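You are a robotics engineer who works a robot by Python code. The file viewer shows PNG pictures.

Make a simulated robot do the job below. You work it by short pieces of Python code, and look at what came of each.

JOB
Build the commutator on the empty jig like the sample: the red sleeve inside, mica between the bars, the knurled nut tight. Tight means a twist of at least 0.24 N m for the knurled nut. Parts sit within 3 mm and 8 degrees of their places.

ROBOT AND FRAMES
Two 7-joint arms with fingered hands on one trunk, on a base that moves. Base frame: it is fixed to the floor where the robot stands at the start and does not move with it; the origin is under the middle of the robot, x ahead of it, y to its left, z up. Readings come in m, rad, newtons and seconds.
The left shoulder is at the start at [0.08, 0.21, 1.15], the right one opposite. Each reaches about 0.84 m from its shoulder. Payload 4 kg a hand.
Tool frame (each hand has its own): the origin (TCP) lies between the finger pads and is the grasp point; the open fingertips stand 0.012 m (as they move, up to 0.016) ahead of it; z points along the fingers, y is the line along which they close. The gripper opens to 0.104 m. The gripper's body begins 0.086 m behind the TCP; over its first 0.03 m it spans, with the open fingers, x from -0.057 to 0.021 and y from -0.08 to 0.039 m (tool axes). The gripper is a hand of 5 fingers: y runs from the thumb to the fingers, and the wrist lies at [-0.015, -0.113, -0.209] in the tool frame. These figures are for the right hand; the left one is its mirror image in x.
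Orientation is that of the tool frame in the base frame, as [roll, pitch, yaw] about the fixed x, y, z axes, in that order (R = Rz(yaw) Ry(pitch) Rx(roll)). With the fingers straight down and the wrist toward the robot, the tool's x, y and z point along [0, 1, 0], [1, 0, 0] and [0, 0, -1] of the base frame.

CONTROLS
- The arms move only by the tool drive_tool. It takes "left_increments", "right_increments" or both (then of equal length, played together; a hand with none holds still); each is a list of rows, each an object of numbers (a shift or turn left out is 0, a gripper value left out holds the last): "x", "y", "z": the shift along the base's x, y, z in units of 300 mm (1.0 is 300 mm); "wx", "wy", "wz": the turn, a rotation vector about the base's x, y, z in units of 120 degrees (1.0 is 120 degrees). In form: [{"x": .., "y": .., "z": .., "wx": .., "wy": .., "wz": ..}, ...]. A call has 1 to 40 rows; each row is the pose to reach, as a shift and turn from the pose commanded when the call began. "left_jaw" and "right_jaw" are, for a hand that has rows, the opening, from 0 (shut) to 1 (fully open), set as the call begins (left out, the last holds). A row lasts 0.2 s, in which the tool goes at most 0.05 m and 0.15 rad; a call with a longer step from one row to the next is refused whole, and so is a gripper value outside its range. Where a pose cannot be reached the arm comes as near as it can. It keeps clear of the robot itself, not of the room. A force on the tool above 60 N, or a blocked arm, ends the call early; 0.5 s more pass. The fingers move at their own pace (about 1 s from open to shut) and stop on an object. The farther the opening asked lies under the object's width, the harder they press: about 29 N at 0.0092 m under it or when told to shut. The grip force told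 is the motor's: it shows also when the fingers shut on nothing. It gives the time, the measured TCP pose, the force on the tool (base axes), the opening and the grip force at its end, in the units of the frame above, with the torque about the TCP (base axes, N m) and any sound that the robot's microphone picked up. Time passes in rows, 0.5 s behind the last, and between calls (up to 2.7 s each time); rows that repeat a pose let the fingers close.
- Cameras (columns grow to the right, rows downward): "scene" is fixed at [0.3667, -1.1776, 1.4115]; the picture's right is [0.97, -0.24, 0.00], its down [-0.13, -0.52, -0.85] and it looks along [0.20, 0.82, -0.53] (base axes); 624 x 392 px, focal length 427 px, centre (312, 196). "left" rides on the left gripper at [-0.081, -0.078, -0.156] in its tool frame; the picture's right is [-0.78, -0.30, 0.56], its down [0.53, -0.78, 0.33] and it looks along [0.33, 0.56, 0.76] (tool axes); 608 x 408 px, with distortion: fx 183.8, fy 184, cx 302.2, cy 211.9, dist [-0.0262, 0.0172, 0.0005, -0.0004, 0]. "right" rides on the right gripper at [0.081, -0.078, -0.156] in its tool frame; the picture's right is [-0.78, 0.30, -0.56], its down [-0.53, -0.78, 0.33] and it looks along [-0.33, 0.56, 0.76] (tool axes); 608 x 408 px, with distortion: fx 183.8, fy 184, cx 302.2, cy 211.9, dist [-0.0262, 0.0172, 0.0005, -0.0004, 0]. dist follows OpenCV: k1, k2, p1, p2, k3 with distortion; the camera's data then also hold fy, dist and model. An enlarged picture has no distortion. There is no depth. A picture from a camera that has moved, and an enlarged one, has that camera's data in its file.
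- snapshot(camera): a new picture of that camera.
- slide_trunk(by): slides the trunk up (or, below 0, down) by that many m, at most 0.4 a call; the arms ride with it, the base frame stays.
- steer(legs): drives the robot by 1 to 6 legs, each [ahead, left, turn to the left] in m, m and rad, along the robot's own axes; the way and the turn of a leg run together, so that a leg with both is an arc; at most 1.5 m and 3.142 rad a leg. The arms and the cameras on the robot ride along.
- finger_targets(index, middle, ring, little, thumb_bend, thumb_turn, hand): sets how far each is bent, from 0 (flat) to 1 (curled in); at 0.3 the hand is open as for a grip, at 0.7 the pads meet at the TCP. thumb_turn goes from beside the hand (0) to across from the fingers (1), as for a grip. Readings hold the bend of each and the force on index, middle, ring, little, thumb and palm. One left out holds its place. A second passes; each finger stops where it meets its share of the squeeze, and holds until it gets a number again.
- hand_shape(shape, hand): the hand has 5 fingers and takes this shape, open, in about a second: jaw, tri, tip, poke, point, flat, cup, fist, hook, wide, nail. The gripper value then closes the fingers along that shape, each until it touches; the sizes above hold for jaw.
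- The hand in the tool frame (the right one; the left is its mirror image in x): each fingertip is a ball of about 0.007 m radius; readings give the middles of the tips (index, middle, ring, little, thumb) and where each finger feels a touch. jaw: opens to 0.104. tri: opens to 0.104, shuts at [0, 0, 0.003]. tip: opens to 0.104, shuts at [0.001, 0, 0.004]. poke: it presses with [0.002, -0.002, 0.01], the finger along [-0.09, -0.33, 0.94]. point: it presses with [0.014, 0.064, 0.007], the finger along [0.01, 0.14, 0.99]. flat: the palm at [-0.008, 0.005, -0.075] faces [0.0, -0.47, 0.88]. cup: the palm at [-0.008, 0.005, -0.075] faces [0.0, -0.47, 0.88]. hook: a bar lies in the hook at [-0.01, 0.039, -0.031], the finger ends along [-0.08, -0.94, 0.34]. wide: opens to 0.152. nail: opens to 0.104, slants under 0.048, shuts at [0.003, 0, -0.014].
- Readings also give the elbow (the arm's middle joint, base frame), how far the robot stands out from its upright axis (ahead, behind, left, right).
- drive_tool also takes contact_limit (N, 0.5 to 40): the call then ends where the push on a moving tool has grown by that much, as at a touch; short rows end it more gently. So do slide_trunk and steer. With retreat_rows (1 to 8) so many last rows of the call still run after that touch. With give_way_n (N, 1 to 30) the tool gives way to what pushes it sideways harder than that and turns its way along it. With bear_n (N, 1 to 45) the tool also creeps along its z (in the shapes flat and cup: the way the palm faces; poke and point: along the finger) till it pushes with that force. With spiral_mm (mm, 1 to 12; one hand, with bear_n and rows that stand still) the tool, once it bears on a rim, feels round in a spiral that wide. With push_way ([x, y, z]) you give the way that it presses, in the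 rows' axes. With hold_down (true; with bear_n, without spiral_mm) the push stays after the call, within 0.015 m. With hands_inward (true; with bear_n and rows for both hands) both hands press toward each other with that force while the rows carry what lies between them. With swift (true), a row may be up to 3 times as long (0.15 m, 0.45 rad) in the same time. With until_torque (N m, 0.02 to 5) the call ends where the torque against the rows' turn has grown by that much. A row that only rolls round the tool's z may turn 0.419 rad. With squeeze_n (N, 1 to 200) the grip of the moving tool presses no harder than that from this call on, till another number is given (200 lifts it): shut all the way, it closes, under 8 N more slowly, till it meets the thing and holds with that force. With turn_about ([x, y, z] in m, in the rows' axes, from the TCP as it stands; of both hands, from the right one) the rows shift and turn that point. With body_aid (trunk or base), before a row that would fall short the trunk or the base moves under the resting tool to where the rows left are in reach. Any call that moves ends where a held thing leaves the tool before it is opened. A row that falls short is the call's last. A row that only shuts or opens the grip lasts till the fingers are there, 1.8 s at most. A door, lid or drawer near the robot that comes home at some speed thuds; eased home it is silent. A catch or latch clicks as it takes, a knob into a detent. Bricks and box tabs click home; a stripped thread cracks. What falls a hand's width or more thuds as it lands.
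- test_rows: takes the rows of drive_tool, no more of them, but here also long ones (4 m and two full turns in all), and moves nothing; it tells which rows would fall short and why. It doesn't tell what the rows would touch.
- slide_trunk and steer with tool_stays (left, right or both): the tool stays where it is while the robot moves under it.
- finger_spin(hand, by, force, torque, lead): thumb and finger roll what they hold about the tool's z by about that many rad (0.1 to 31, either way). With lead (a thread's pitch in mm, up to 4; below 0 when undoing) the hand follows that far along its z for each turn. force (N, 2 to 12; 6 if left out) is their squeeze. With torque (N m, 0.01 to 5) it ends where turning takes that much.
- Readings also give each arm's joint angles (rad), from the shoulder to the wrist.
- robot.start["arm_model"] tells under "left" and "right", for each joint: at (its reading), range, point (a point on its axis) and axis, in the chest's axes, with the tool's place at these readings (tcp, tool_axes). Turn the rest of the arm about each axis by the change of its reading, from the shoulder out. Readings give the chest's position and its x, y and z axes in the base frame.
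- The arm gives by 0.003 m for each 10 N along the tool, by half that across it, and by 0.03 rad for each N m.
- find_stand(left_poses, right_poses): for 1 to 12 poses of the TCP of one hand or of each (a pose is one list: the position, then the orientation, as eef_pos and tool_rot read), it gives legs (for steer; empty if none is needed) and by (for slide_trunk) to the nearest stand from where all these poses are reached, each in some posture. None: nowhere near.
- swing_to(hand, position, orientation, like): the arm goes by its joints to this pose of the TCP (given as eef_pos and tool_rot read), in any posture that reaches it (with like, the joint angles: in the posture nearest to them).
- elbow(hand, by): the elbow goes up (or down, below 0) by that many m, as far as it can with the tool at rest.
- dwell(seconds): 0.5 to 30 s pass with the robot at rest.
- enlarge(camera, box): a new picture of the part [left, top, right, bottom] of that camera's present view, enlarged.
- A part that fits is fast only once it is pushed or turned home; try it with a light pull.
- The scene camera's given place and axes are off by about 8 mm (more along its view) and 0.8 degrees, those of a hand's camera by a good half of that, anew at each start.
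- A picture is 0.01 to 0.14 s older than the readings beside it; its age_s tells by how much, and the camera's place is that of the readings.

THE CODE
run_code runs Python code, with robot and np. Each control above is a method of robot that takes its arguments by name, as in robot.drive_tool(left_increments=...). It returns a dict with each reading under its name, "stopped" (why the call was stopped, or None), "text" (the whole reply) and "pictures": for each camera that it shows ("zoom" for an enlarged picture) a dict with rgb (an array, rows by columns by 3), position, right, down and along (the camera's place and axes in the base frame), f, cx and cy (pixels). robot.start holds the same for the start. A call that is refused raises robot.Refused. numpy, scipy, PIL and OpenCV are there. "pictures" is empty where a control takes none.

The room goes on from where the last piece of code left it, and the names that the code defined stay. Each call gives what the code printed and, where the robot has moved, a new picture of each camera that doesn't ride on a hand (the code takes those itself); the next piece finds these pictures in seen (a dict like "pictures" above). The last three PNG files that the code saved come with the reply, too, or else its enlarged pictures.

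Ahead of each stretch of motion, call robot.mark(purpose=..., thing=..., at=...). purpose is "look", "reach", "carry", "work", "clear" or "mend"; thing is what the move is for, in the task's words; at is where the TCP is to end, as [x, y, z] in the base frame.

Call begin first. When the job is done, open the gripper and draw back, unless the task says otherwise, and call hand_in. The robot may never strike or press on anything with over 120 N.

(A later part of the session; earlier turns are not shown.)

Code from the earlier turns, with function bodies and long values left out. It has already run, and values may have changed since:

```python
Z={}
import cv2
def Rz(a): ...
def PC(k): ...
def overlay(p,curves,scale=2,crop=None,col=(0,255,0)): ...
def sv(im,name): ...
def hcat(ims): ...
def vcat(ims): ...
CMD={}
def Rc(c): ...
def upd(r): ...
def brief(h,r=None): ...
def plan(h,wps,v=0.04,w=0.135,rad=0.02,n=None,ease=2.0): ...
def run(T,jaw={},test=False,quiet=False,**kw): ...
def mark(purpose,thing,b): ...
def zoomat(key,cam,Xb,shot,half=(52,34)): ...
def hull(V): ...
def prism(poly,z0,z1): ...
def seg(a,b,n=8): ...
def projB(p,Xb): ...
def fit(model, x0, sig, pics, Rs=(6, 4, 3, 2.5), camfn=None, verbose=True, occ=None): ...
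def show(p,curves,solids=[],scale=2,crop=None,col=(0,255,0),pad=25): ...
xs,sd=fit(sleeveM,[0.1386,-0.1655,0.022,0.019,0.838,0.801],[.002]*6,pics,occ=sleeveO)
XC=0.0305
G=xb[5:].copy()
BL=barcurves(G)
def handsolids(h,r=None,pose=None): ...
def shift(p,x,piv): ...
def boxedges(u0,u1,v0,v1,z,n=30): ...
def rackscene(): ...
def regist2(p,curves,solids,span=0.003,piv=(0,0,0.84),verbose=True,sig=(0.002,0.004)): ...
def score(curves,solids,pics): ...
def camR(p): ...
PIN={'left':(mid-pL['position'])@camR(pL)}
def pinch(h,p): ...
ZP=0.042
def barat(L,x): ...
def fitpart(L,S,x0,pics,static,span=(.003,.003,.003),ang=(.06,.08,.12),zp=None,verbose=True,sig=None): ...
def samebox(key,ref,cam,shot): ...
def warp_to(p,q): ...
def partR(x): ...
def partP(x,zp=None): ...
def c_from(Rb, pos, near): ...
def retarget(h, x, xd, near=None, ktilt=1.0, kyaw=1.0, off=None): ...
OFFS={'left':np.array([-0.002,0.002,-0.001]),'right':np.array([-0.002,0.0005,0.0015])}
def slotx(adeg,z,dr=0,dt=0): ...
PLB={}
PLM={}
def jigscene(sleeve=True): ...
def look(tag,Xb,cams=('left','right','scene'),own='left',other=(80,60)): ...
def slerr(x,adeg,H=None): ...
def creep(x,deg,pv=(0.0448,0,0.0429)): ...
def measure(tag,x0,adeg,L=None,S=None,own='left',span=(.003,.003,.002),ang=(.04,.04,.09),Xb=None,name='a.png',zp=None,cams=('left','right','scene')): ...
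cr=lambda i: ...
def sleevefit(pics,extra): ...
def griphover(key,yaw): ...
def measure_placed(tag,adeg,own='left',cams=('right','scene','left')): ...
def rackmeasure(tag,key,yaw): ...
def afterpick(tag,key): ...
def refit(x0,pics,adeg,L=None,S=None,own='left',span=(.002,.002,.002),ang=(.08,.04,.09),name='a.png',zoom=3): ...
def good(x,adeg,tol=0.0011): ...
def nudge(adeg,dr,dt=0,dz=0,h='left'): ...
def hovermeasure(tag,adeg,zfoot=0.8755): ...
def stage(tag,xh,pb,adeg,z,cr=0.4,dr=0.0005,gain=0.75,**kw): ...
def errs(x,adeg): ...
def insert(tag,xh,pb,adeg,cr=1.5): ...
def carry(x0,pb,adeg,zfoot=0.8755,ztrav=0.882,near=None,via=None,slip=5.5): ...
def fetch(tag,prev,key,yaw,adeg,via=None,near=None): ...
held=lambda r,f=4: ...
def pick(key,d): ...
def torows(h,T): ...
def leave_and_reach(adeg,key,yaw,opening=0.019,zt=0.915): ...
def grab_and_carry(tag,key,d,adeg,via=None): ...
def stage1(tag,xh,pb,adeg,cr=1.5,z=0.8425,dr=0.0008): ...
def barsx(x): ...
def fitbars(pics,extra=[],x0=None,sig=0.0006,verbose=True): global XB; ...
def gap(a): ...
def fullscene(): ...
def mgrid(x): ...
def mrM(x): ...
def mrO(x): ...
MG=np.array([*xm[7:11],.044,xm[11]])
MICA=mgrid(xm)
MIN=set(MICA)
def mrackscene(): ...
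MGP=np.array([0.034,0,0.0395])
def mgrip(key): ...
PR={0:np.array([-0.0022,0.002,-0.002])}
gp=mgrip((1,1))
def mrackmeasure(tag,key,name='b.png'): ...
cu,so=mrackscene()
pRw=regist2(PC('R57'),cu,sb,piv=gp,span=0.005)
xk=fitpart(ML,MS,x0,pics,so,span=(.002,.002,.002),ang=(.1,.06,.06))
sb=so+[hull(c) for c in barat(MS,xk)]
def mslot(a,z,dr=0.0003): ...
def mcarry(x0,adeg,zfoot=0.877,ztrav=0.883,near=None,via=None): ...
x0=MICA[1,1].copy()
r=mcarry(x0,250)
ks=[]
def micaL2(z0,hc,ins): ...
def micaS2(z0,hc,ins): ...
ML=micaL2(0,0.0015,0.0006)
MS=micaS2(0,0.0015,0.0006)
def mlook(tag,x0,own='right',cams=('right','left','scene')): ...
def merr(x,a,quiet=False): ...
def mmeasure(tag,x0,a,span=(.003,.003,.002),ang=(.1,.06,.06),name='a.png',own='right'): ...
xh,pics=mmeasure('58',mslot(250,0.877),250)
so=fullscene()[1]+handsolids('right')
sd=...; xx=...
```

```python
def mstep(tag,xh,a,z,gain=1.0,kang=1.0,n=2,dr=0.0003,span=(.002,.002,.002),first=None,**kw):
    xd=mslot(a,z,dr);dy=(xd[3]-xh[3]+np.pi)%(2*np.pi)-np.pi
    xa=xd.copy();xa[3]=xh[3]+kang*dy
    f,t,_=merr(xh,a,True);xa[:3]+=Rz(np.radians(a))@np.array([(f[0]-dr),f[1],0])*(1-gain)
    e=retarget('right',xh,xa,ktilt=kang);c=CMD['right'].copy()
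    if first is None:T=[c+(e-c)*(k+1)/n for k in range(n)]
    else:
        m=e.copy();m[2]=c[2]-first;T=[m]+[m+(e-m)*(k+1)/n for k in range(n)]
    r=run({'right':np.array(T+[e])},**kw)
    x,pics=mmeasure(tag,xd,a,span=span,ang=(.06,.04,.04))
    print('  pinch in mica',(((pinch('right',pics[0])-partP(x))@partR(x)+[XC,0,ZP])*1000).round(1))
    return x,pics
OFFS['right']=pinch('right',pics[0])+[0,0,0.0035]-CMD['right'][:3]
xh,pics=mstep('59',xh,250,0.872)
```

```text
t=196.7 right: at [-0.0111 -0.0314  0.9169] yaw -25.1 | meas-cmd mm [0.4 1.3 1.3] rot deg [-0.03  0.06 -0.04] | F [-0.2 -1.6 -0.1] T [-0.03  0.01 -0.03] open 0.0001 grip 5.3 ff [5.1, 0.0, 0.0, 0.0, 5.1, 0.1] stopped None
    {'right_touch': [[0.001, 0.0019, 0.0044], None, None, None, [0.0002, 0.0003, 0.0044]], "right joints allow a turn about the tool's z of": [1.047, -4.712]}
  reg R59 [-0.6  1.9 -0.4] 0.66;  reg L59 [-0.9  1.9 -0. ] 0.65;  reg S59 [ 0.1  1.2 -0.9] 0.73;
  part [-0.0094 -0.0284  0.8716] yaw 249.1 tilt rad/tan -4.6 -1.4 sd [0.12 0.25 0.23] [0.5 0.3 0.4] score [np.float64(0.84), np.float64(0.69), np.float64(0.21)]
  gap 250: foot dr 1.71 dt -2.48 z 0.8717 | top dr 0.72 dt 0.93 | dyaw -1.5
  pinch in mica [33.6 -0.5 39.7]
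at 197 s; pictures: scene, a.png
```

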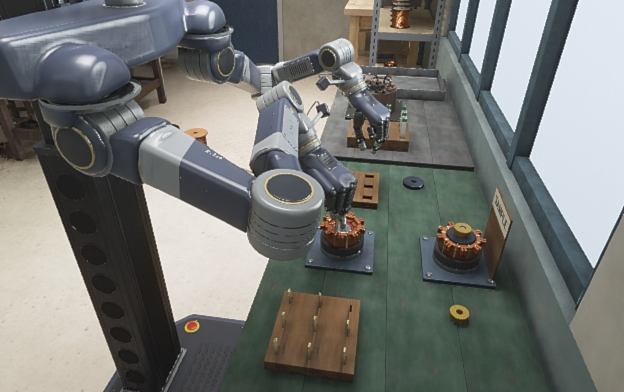

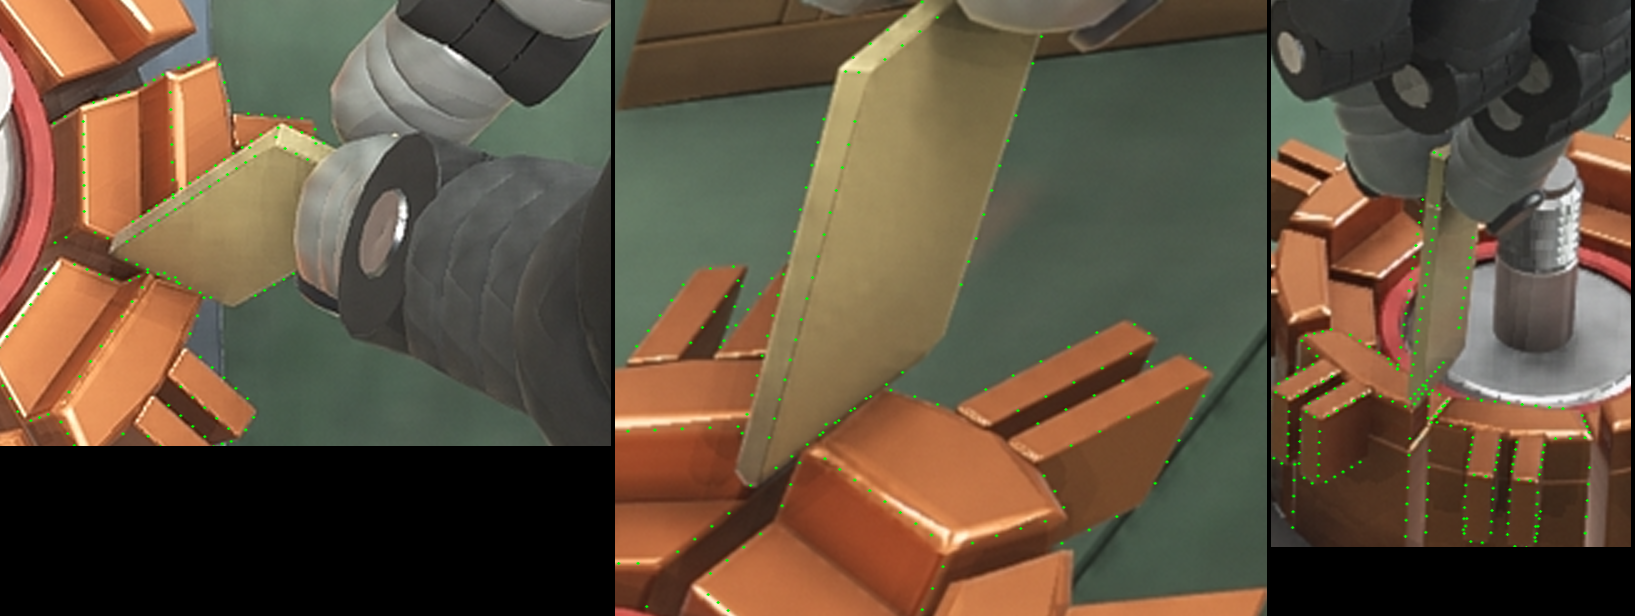

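```python
def inhand(name=None):
    return robot.enlarge(camera='right',box=[250,205,354,275])['pictures']['zoom']
seq=[inhand()];print(seq[0]['age_s'])
for i in range(5):
    r=upd(robot.dwell(seconds=0.5));seq.append(inhand());print(r['t'],r['right_grasp_force'],r['right_finger forces'],r['right_fingertips'][0],r['right_fingertips'][4],r['right_bend'],r.get('right_touch'))
cr=lambda p:p['rgb'][120:340,130:440]
sv(cv2.resize(vcat([hcat([cr(p) for p in seq[:3]]),hcat([cr(p) for p in seq[3:]])]),None,fx=2,fy=2,interpolation=cv2.INTER_CUBIC),'a.png')
```

```text
0.018
197.2 4.8 [5.1, 0.0, 0.0, 0.0, 5.0, 0.0] [0.0011, 0.0063, 0.0059] [0.0005, -0.0064, 0.0032] [0.67, 1.0, 1.0, 1.0, 0.7, 1.0] [[0.0007, 0.0019, 0.0043], None, None, None, [0.0014, -0.001, 0.0042]]
197.7 5.2 [5.1, 0.0, 0.1, 0.0, 5.1, 0.0] [0.0011, 0.0063, 0.0059] [0.0005, -0.0064, 0.0032] [0.67, 1.0, 1.0, 1.0, 0.7, 1.0] [[0.0008, 0.0018, 0.0035], None, None, None, [0.0009, -0.0012, 0.0041]]
198.2 5.1 [5.1, 0.1, 0.0, 0.1, 5.1, 0.0] [0.0011, 0.0063, 0.0059] [0.0005, -0.0064, 0.0032] [0.67, 1.0, 1.0, 1.0, 0.7, 1.0] [[0.0015, 0.0028, 0.0044], None, None, None, [0.0013, -0.0012, 0.004]]
198.8 4.7 [5.1, 0.1, 0.0, 0.0, 5.1, 0.0] [0.0011, 0.0063, 0.0059] [0.0005, -0.0064, 0.0032] [0.67, 1.0, 1.0, 1.0, 0.7, 1.0] [[0.0009, 0.0024, 0.0037], None, None, None, [0.0009, -0.001, 0.0049]]
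199.3 4.2 [5.2, 0.1, 0.0, 0.0, 5.1, 0.0] [0.0011, 0.0063, 0.0059] [0.0005, -0.0064, 0.0032] [0.67, 1.0, 1.0, 1.0, 0.7, 1.0] [[0.0014, 0.0021, 0.0039], None, None, None, [0.0009, -0.001, 0.0043]]
at 199 s; pictures: scene, a.png
```

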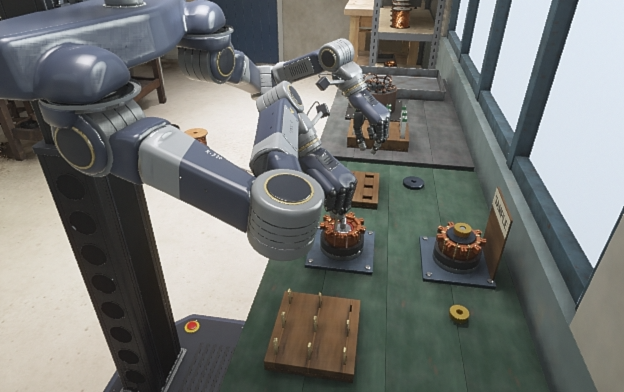

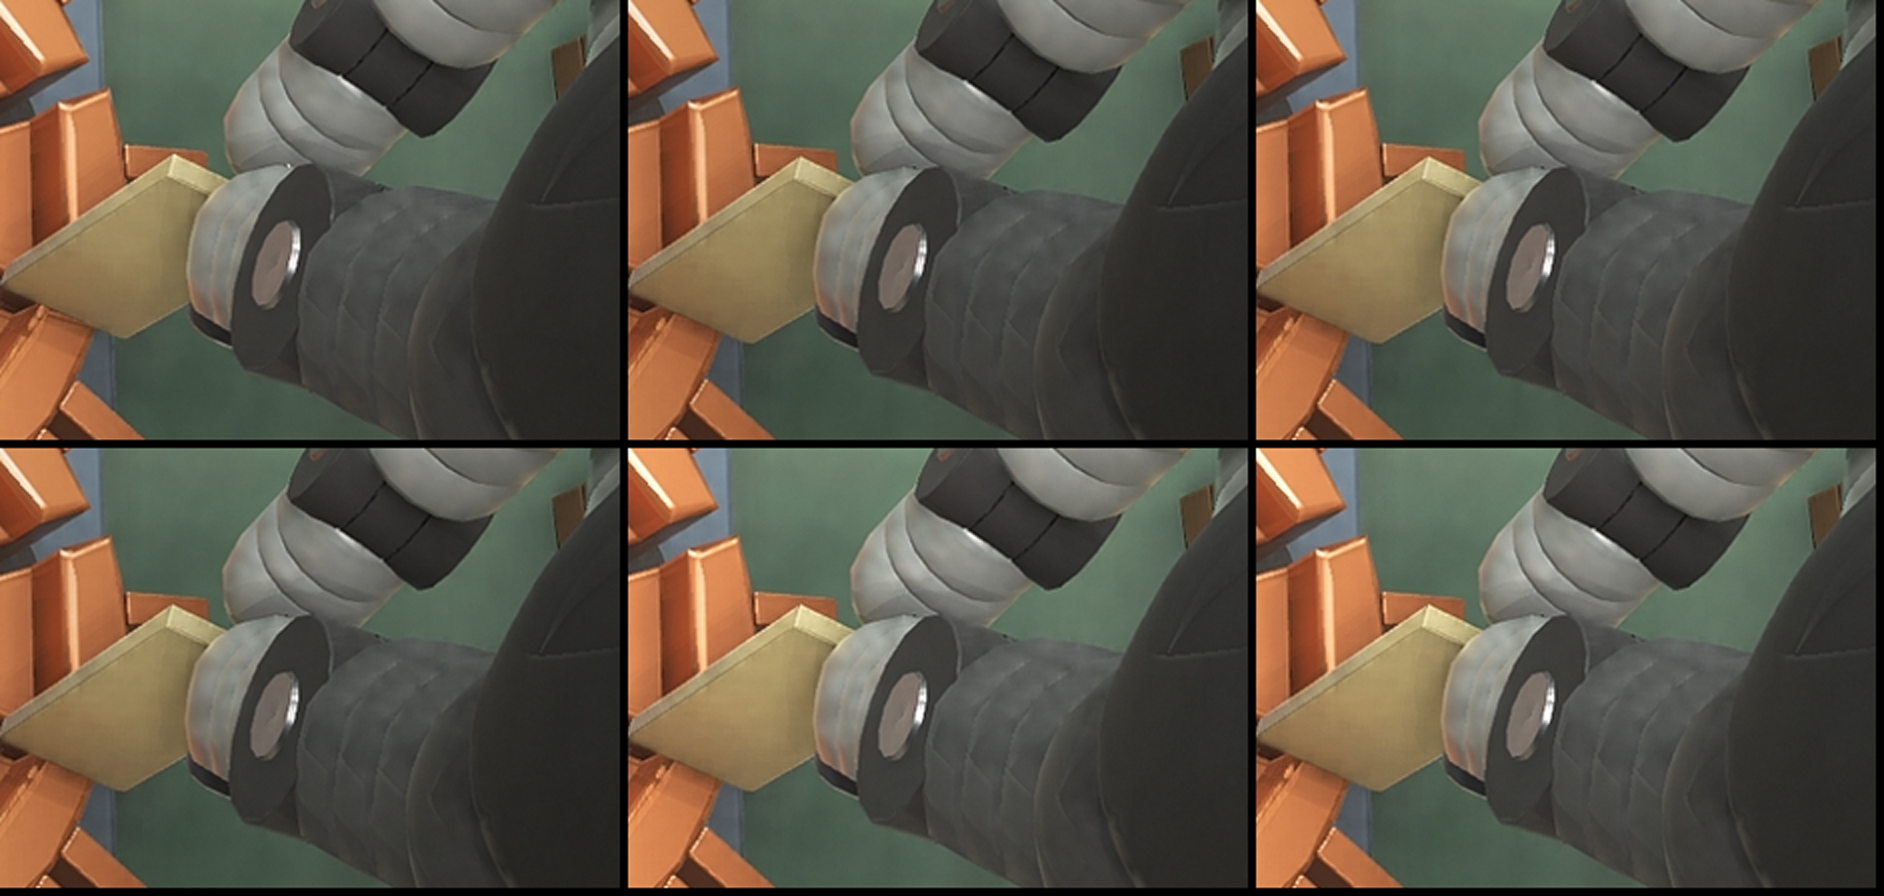

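```python
xh,pics=mmeasure('60',xh,250,span=(.002,.002,.001),ang=(.06,.04,.04))
xh,pics=mstep('61',xh,250,0.8716)
```

```text
reg R60 [-0.7  1.8 -0.4] 0.66;  reg L60 [-0.9  1.9  0.1] 0.65;  reg S60 [ 0.1  1.2 -0.9] 0.74;
  part [-0.0097 -0.028   0.8718] yaw 250.0 tilt rad/tan -5.2 -1.5 sd [0.1  0.21 0.17] [0.4 0.2 0.4] score [np.float64(0.84), np.float64(0.78), np.float64(0.74)]
  gap 250: foot dr 1.55 dt -3.28 z 0.8720 | top dr 0.43 dt 0.52 | dyaw -0.6
t=201.0 right: at [-0.012  -0.0318  0.9162] yaw -24.5 | meas-cmd mm [0.  0.6 0.9] rot deg [0.42 0.03 0.01] | F [ 0.4 -0.2 -0.2] T [-0.02  0.   -0.02] open 0.0001 grip 5.0 ff [4.9, 0.0, 0.1, 0.1, 4.9, 0.0] stopped None
    {'right_touch': [[0.0016, 0.0008, 0.0041], None, None, None, [0.001, -0.0008, 0.0048]], "right joints allow a turn about the tool's z of": [0.873, -1.571]}
  reg R61 [ 1.3  2.8 -0.8] 0.68;  reg L61 [-0.9  1.8  0. ] 0.66;  reg S61 [ 0.1  0.8 -0.6] 0.74;
  part [-0.0107 -0.0272  0.8709] yaw 252.1 tilt rad/tan 0.2 1.6 sd [0.1  0.22 0.18] [0.4 0.2 0.4] score [np.float64(0.9), np.float64(0.77), np.float64(0.78)]
  gap 250: foot dr -1.18 dt -0.66 z 0.8710 | top dr 0.01 dt -0.74 | dyaw 1.4
  pinch in mica [34.2  0.1 39.9]
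at 201 s; pictures: scene, a.png
```

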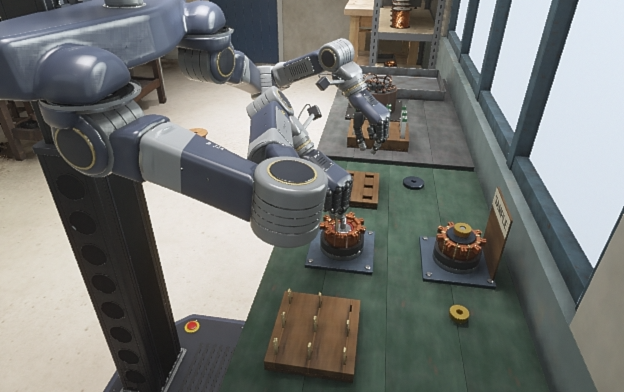

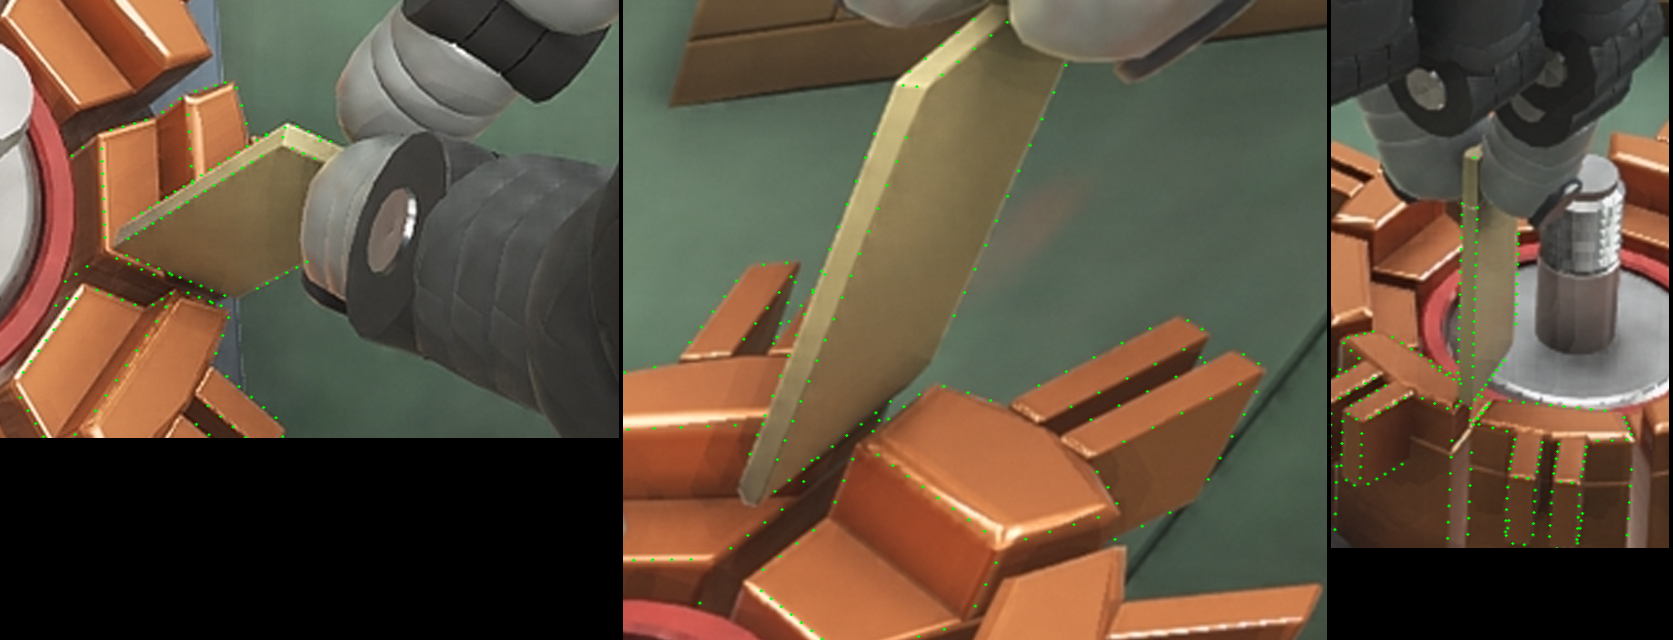

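```python
xh,pics=mstep('62',xh,250,0.8645,kang=0.6,n=2,first=0.0,contact_limit=2.5);print(np.degrees(CMD['right'][3:]))
```

```text
t=202.1 right: at [-0.013  -0.0319  0.9115] yaw -25.2 | meas-cmd mm [-1.3  1.4  2.6] rot deg [ 0.03  0.27 -0.1 ] | F [0.6 0.4 1.2] T [0.01 0.   0.  ] open 0.0001 grip 5.1 ff [4.8, 0.1, 0.0, 0.1, 4.8, 0.0] stopped None
    {'right_touch': [[0.0017, 0.0017, 0.0041], None, None, None, [0.0013, -0.0005, 0.0037]], "right joints allow a turn about the tool's z of": [0.873, -1.396]}
  reg R62 [-0.2  2.  -1.6] 0.68;  reg L62 [-0.8  1.9  0.1] 0.65;  reg S62 [ 0.1  0.9 -0.7] 0.73;
  part [-0.0109 -0.0278  0.865 ] yaw 251.6 tilt rad/tan 0.8 0.3 sd [0.11 0.25 0.23] [0.5 0.3 0.4] score [np.float64(0.83), np.float64(0.7), np.float64(0.67)]
  gap 250: foot dr 0.44 dt -0.10 z 0.8650 | top dr 0.67 dt -0.71 | dyaw 1.0
  pinch in mica [34.5  0.2 39.6]
[-25.3025  -6.4204   1.9192]
at 202 s; pictures: scene, a.png
```

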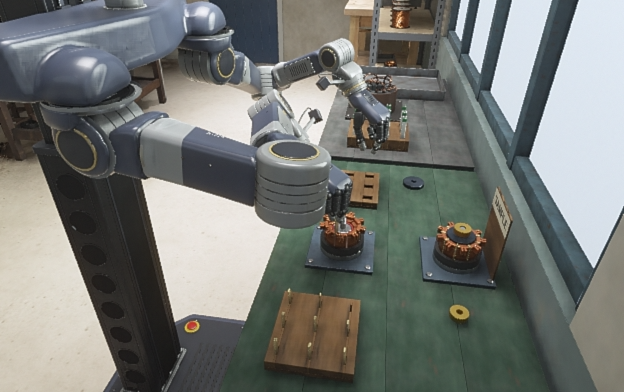

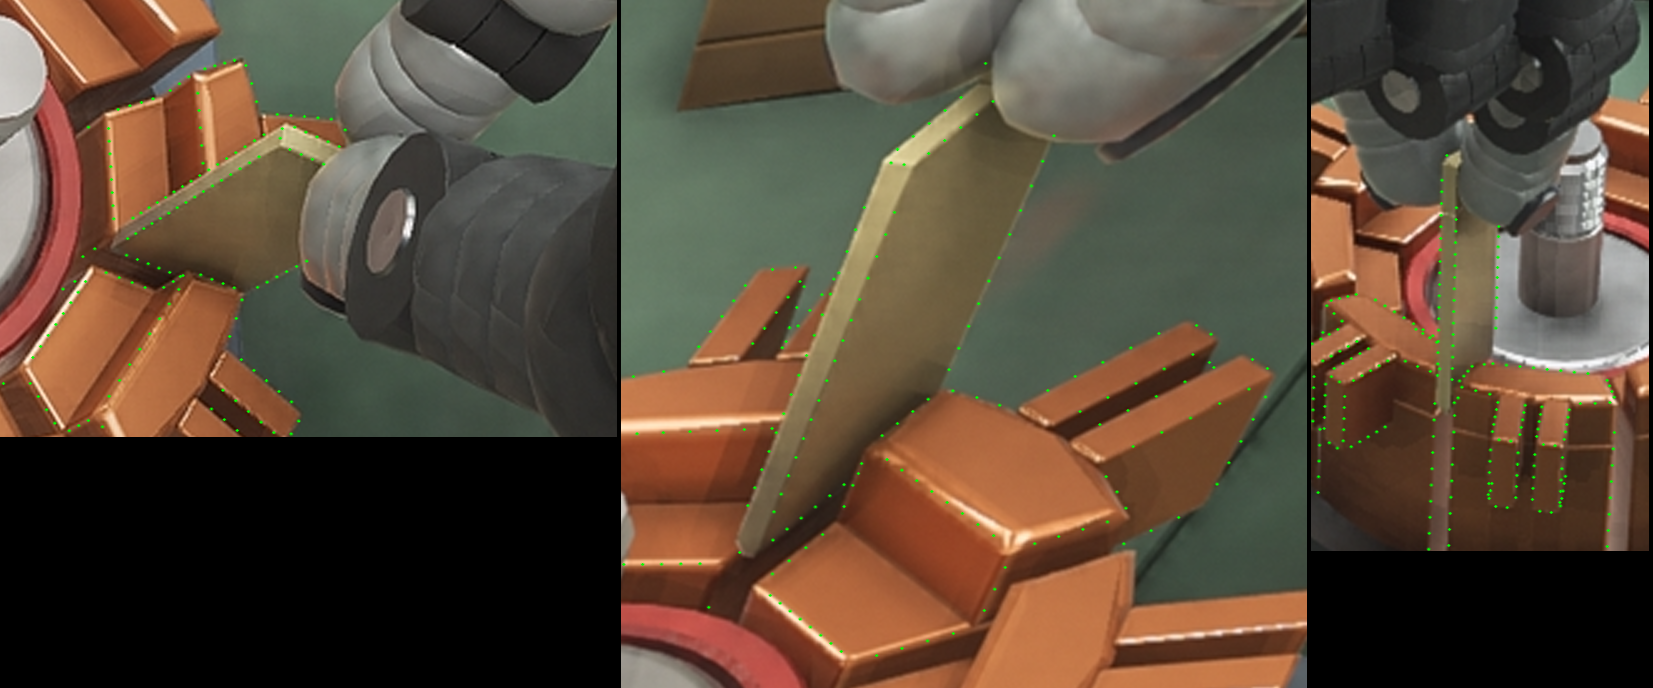

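```python
import inspect
print(ZP,XC,MGP,PIN,OFFS,PR)
xh,pics=mmeasure('m1d',xh,250)
brief('right')
```

```text
0.042 0.0305 [0.034  0.     0.0395] {'left': array([0.0066, 0.0367, 0.193 ]), 'right': array([-0.0056,  0.0324,  0.1935])} {'left': array([-0.0021,  0.002 ,  0.0009]), 'right': array([-0.0001,  0.0024, -0.0006])} {0: array([-0.0022,  0.002 , -0.002 ])}
  reg Rm1d [-0.2  2.  -1.6] 0.69;  reg Lm1d [-0.8  1.8  0.1] 0.65;  reg Sm1d [ 0.1  0.9 -0.7] 0.73;
  part [-0.0109 -0.0281  0.8648] yaw 251.5 tilt rad/tan 0.7 0.7 sd [0.11 0.27 0.25] [0.4 0.3 0.4] score [np.float64(0.87), np.float64(0.73), np.float64(0.66)]
  gap 250: foot dr 0.35 dt -0.11 z 0.8648 | top dr 0.91 dt -0.58 | dyaw 0.8
t=202.1 right: at [-0.013  -0.0319  0.9115] yaw -25.2 | meas-cmd mm [-1.3  1.4  2.6] rot deg [ 0.03  0.27 -0.1 ] | F [0.6 0.4 1.2] T [0.01 0.   0.  ] open 0.0001 grip 5.1 ff [4.8, 0.1, 0.0, 0.1, 4.8, 0.0] stopped None
at 202 s; pictures: a.png
```

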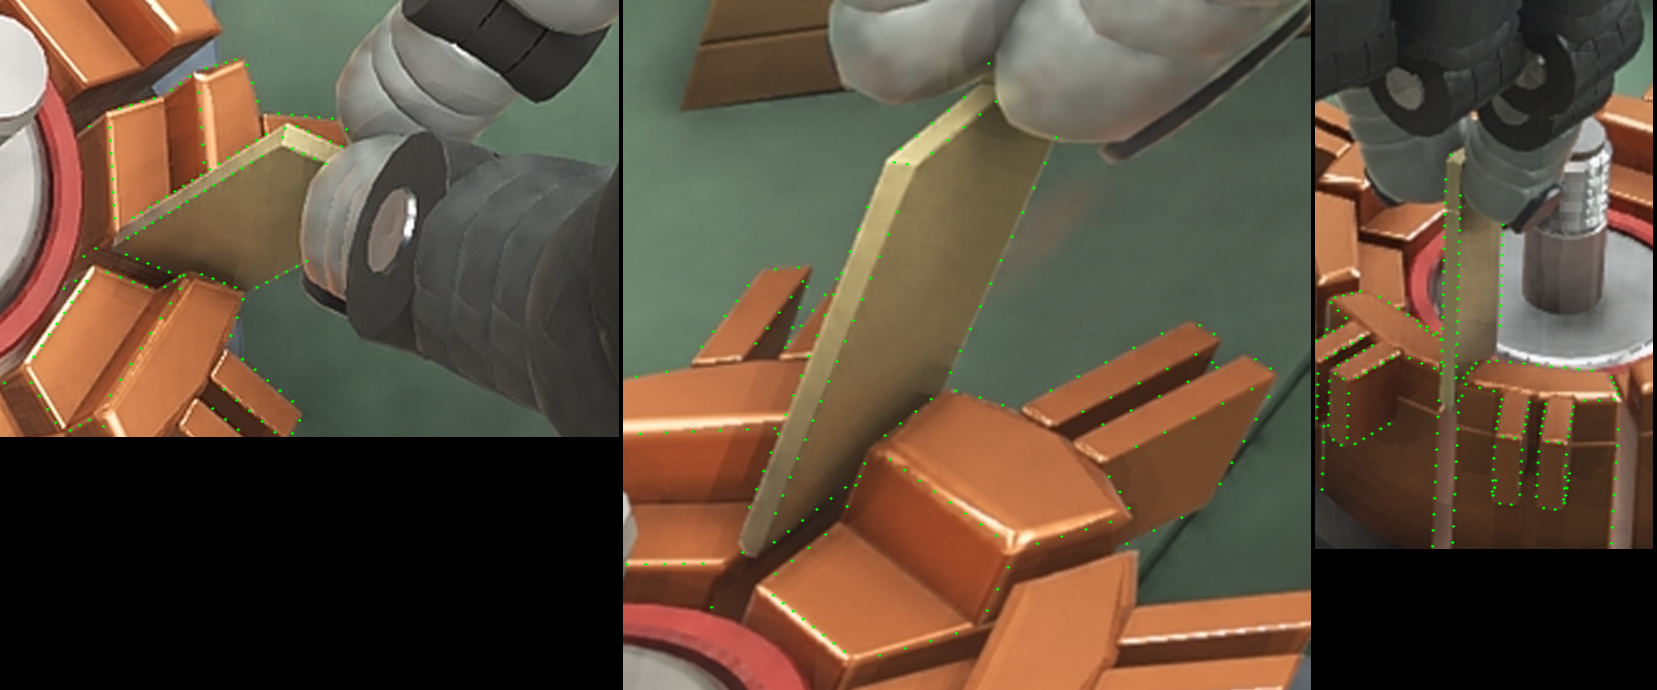

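```python
mark('carry','mica',CMD['right']-[0,0,0.024,0,0,0])
xh,pics=mstep('m1e',xh,250,0.8415,gain=1.0,kang=0.7,n=4,dr=0.0004,contact_limit=2.5)
```

```text
t=203.4 right: at [-0.0119 -0.0326  0.8861] yaw -25.8 | meas-cmd mm [-0.8  0.6  0.4] rot deg [ 0.03  0.32 -0.02] | F [-0.  -0.2 -0.1] T [0.01 0.01 0.01] open 0.0001 grip 5.1 ff [4.9, 0.0, 0.0, 0.1, 5.1, 0.0] stopped None
    {'right_touch': [[0.0023, 0.0014, 0.0044], None, None, None, [0.0007, -0.0016, 0.003]], "right joints allow a turn about the tool's z of": [0.873, -1.222]}
  reg Rm1e [-0.3  2.3 -1. ] 0.67;  reg Lm1e [-0.9  1.8 -0. ] 0.65;  reg Sm1e [ 0.1  0.7 -0.5] 0.72;
  part [-0.0098 -0.0274  0.8412] yaw 250.4 tilt rad/tan 0.8 -1.9 sd [0.16 0.35 0.35] [0.7 0.7 0.9] score [np.float64(0.86), np.float64(0.82), np.float64(0.89)]
  gap 250: foot dr 1.37 dt 0.77 z 0.8412 | top dr -0.03 dt 0.21 | dyaw -0.2
  pinch in mica [34.7  0.5 39.2]
at 203 s; pictures: scene, a.png
```

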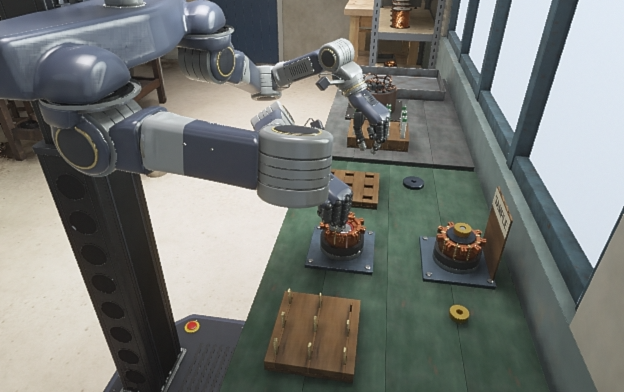

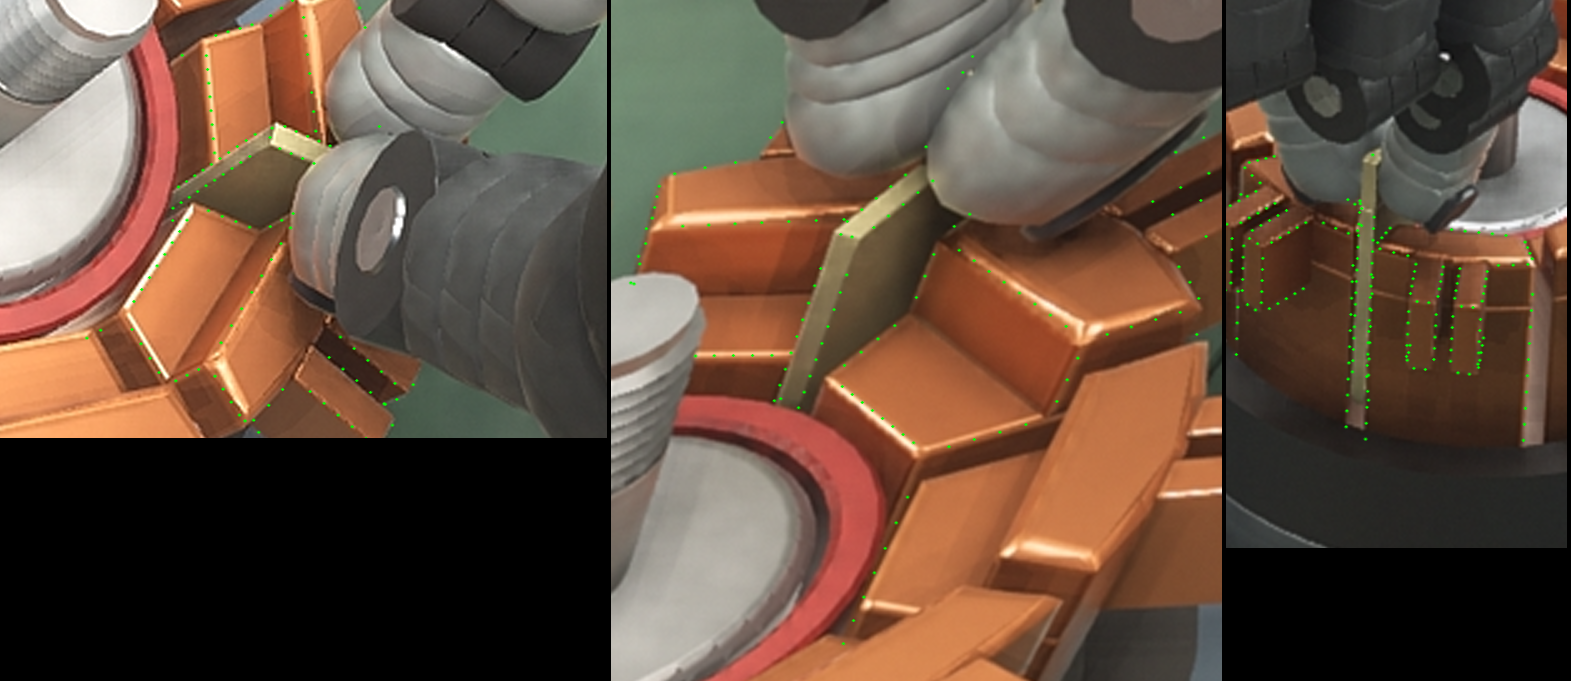

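```python
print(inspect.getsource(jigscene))
print(xs, G)
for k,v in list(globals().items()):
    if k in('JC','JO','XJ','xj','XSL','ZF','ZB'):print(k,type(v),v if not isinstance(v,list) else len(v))
ims=[cv2.resize(np.ascontiguousarray(p['rgb']).astype(np.uint8),None,fx=1.5,fy=1.5,interpolation=cv2.INTER_CUBIC) for p in pics[1:]]
print([i.shape for i in ims])
sv(hcat(ims),'a.png')
```

```text
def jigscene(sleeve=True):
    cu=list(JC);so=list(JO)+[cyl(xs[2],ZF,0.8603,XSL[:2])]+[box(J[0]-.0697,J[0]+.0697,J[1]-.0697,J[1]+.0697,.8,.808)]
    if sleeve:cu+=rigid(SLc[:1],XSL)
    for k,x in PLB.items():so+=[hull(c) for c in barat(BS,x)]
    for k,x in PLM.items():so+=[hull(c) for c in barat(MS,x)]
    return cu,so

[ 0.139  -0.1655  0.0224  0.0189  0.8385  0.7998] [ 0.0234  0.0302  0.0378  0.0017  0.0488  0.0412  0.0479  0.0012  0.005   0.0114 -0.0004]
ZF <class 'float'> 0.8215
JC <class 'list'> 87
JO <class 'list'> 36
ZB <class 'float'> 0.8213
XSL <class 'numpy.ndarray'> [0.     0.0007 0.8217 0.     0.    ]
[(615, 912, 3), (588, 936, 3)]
at 203 s; pictures: a.png
```

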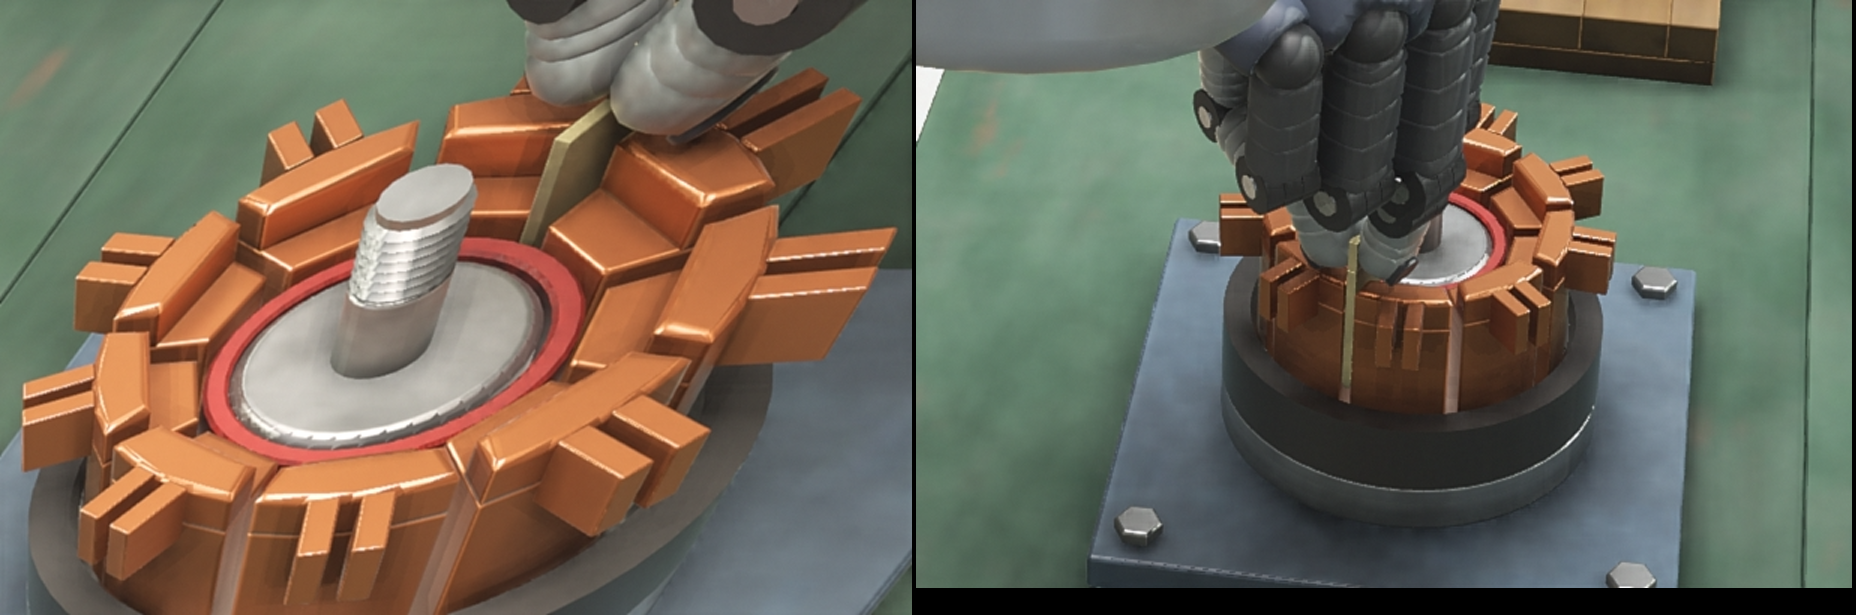

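```python
c=CMD['right'].copy();e=c.copy();e[2]+=0.002
mark('clear','mica',e)
r=run({'right':np.array([c,e])},jaw={'right':0.014})
x=mslot(250,0.8265,0)
xh,pics=mmeasure('m1f',x,250,span=(.002,.002,.004))
```

```text
t=205.1 right: at [-0.0117 -0.0319  0.8898] yaw -25.8 | meas-cmd mm [-0.5  1.2  2.1] rot deg [-0.09  0.32 -0.02] | F [ 0.6 -0.5  0.4] T [-0.01  0.03  0.02] open 0.0119 grip 0.1 ff [0.1, 0.0, 0.0, 0.0, 0.0, 0.0] stopped None
    {"right joints allow a turn about the tool's z of": [0.873, -1.047]}
  reg Rm1f [-0.4  1.8  0.4] 0.66;  reg Lm1f [-1.   1.9 -0.2] 0.65;  reg Sm1f [ 0.1  0.2 -0.2] 0.73;
  part [-0.0099 -0.0271  0.8266] yaw 248.6 tilt rad/tan -0.8 0.5 sd [0.07 0.15 0.16] [0.8 0.7 1.1] score [np.float64(0.98), np.float64(0.95), np.float64(0.89)]
  gap 250: foot dr -0.78 dt -0.56 z 0.8266 | top dr -0.36 dt -0.01 | dyaw -2.1
at 205 s; pictures: scene, a.png
```

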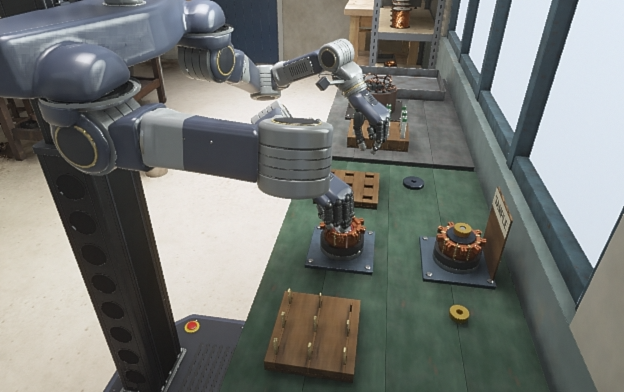

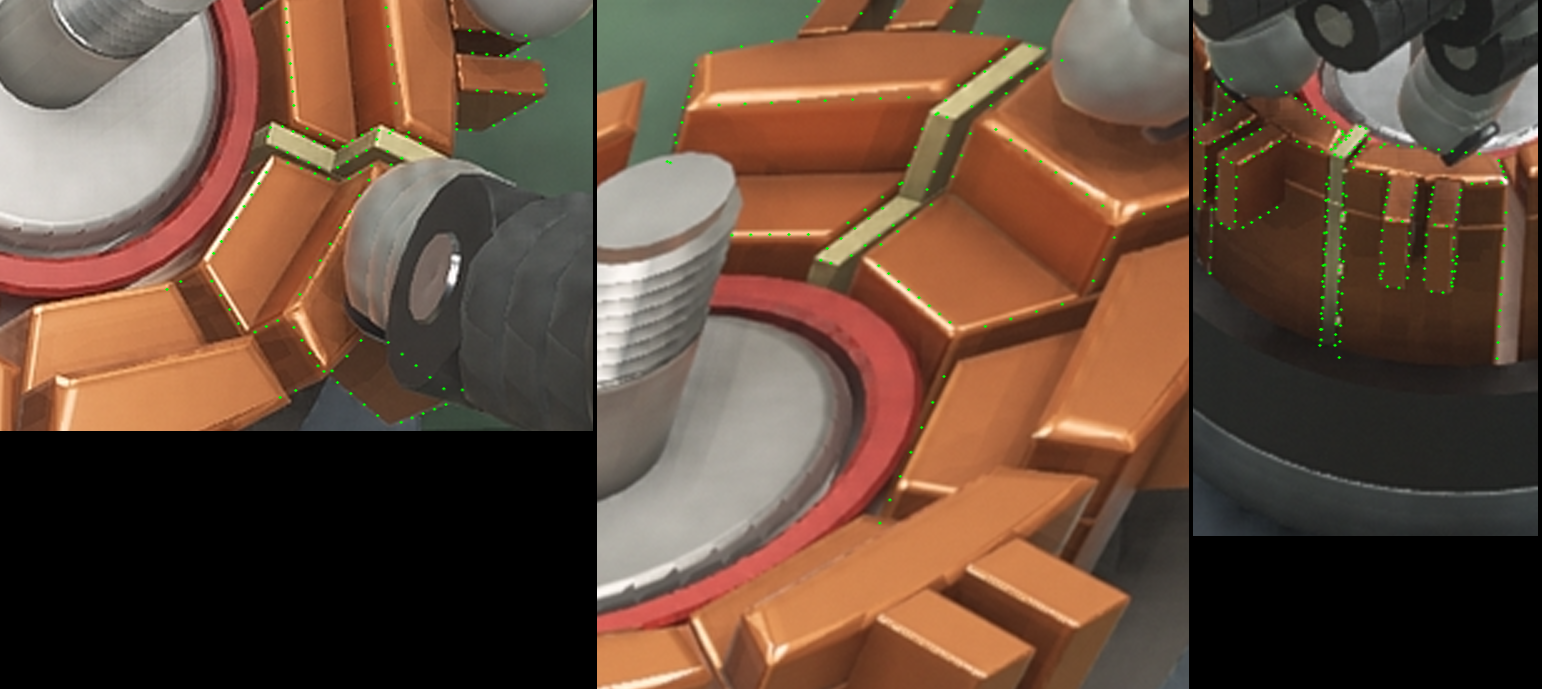

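```python
PLM[250]=mslot(250,0.8265,-0.0003)
print({k:v.round(4) for k,v in MICA.items()})
PO=np.array([-0.001,0.0015,-0.0048])   # pinch-cmd at yaw 0
def mreach(key,flip=False,via=[],zup=0.012,tag='r',dry=False):
    c=CMD['right'].copy();yaw=MICA[key][3]%(2*np.pi)-np.radians(276.2)+(np.pi if flip else 0)
    tx=np.radians(-6.4)
    gp=mgrip(key);off=Rz(yaw)@PO
    e=np.r_[gp-off+[0,0,0.016],yaw,tx,0]
    zt=max(c[2]+zup,0.897)
    wp=[[c[0],c[1],zt,*c[3:]]]+[list(v) for v in via]+[[e[0],e[1],max(e[2]+0.02,0.89),*e[3:]],e]
    T=plan('right',wp,v=0.04,w=0.145,rad=[0.010]+[0.03]*len(via)+[0.018])
    T=np.vstack([T,T[-1:]])
    tr=run({'right':T},test=True)
    if tr!=['every row is in reach'] or dry:print(tr,T.round(4));return None
    mark('reach','mica',e-[0,0,0.016,0,0,0])
    r=run({'right':T})
    return mrackmeasure(tag,key)
mreach((1,0),dry=True)
```

```text
{(-1, -1): array([-0.077 , -0.2939,  0.8066, -1.5708,  0.0434, -0.0006]), (-1, 0): array([-0.077 , -0.2388,  0.8066, -1.5708,  0.0434, -0.0006]), (-1, 1): array([-0.077 , -0.1837,  0.8066, -1.5708,  0.0434, -0.0006]), (0, -1): array([-0.0219, -0.2939,  0.8066, -1.5708,  0.0434, -0.0006]), (0, 0): array([-0.0219, -0.2388,  0.8066, -1.5708,  0.0434, -0.0006]), (0, 1): array([-0.0219, -0.1837,  0.8066, -1.5708,  0.0434, -0.0006]), (1, -1): array([ 0.0331, -0.2939,  0.8066, -1.5708,  0.0434, -0.0006]), (1, 0): array([ 0.0331, -0.2388,  0.8066, -1.5708,  0.0434, -0.0006]), (1, 1): array([ 0.0331, -0.1837,  0.8066, -1.5708,  0.0434, -0.0006])}
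['every row is in reach'] [[-0.0094 -0.0413  0.8992 -0.4375 -0.1053  0.0226]
 [-0.0022 -0.0752  0.8977 -0.3824 -0.1064  0.0188]
 [ 0.0051 -0.109   0.8962 -0.3273 -0.1074  0.015 ]
 [ 0.0124 -0.1429  0.8946 -0.2723 -0.1085  0.0112]
 [ 0.0197 -0.1768  0.8931 -0.2172 -0.1096  0.0075]
 [ 0.0269 -0.2107  0.8915 -0.1622 -0.1107  0.0037]
 [ 0.0338 -0.2425  0.884  -0.1104 -0.1117  0.0001]
 [ 0.0341 -0.2439  0.8669 -0.1082 -0.1117  0.    ]
 [ 0.0341 -0.2439  0.8669 -0.1082 -0.1117  0.    ]]
at 205 s; pictures: scene
```

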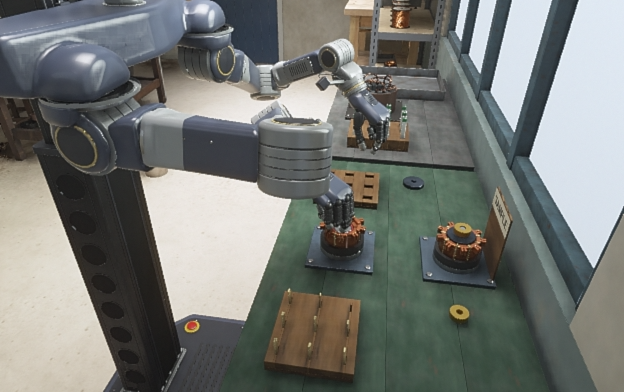

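```python
key=(1,0)
d,p=mreach(key,tag='m2a')
```

```text
t=207.7 right: at [ 0.0339 -0.2442  0.8686] yaw -5.9 | meas-cmd mm [-0.2 -0.4  1.7] rot deg [ 0.18  0.03 -0.27] | F [-0.5  0.1  0.7] T [ 0.01 -0.02 -0.03] open 0.0118 grip 0.1 ff [0.0, 0.0, 0.0, 0.1, 0.1, 0.1] stopped None
    {"right joints allow a turn about the tool's z of": [1.92, -0.175]}
  reg mm [-0.51  1.99  0.07] deg [-0.06  0.01  0.03] score 0.87
  to go mm [ -1.4  -0.4 -17.3] pinch-cmd [ 0.6  2.  -3.5]
at 208 s; pictures: scene, b.png
```

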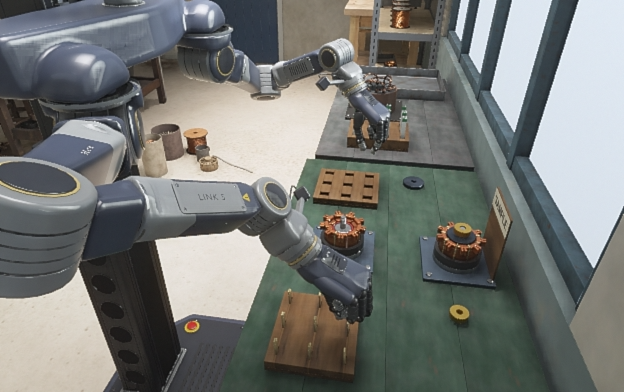

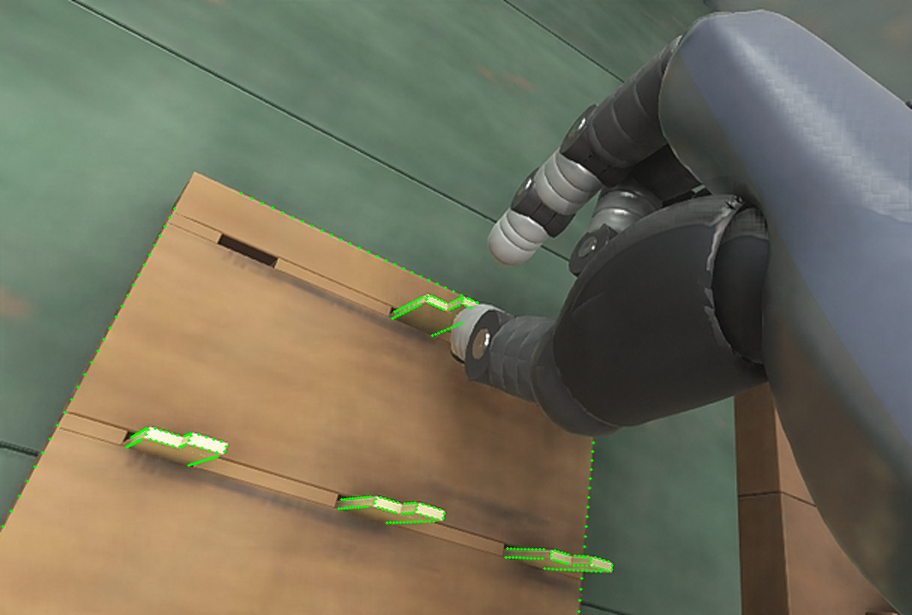

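```python
def mpick(key,d,tag):
    c=CMD['right'].copy();e=c.copy();e[:3]+=d
    m=c+(e-c)*[1,1,0.55,1,1,1]
    r=run({'right':np.array([m,e,e])},quiet=True)
    d2,p=mrackmeasure(tag+'b',key,name=None)
    if np.abs(d2).max()>0.003:print('off, not closing');return None
    e=CMD['right'].copy()
    if np.abs(d2).max()>0.001:e[:3]+=d2*0.8
    r=run({'right':np.array([e,e])},jaw={'right':0},squeeze_n=5)
    zoomat('R'+tag+'c','right',mgrip(key),'R'+tag+'c',(110,80));cu,so=mrackscene();so=so+handsolids('right')
    p=regist2(PC('R'+tag+'c'),cu,so,piv=mgrip(key),span=0.005);print('  to go',((mgrip(key)-pinch('right',p))*1000).round(1))
    sv(show(p,cu,so,1.5),'b.png');return r
r=mpick(key,d,'m2')
```

```text
reg mm [-0.87  2.08 -1.36] deg [ 0.01  0.02 -0.02] score 0.89
  to go mm [ 1.6 -0.2 -0.1] pinch-cmd [-1.   2.3 -3.5]
t=209.4 right: at [ 0.0338 -0.2433  0.8519] yaw -6.0 | meas-cmd mm [-0.1  1.2  2.3] rot deg [ 0.18  0.07 -0.15] | F [0.1 0.1 1.2] T [-0.01 -0.02  0.02] open 0.0001 grip 4.9 ff [3.3, 0.1, 0.0, 0.0, 3.3, 0.0] stopped None
    {'right_touch': [[0.001, 0.0011, 0.0041], None, None, None, [0.0021, -0.0023, 0.0032]], "right joints allow a turn about the tool's z of": [1.92, -0.175]}
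  reg mm [ 0.3   2.9  -1.09] deg [-0.03  0.08  0.04] score 0.84
  to go [-0.7  0.3  0.1]
at 209 s; pictures: scene, b.png
```

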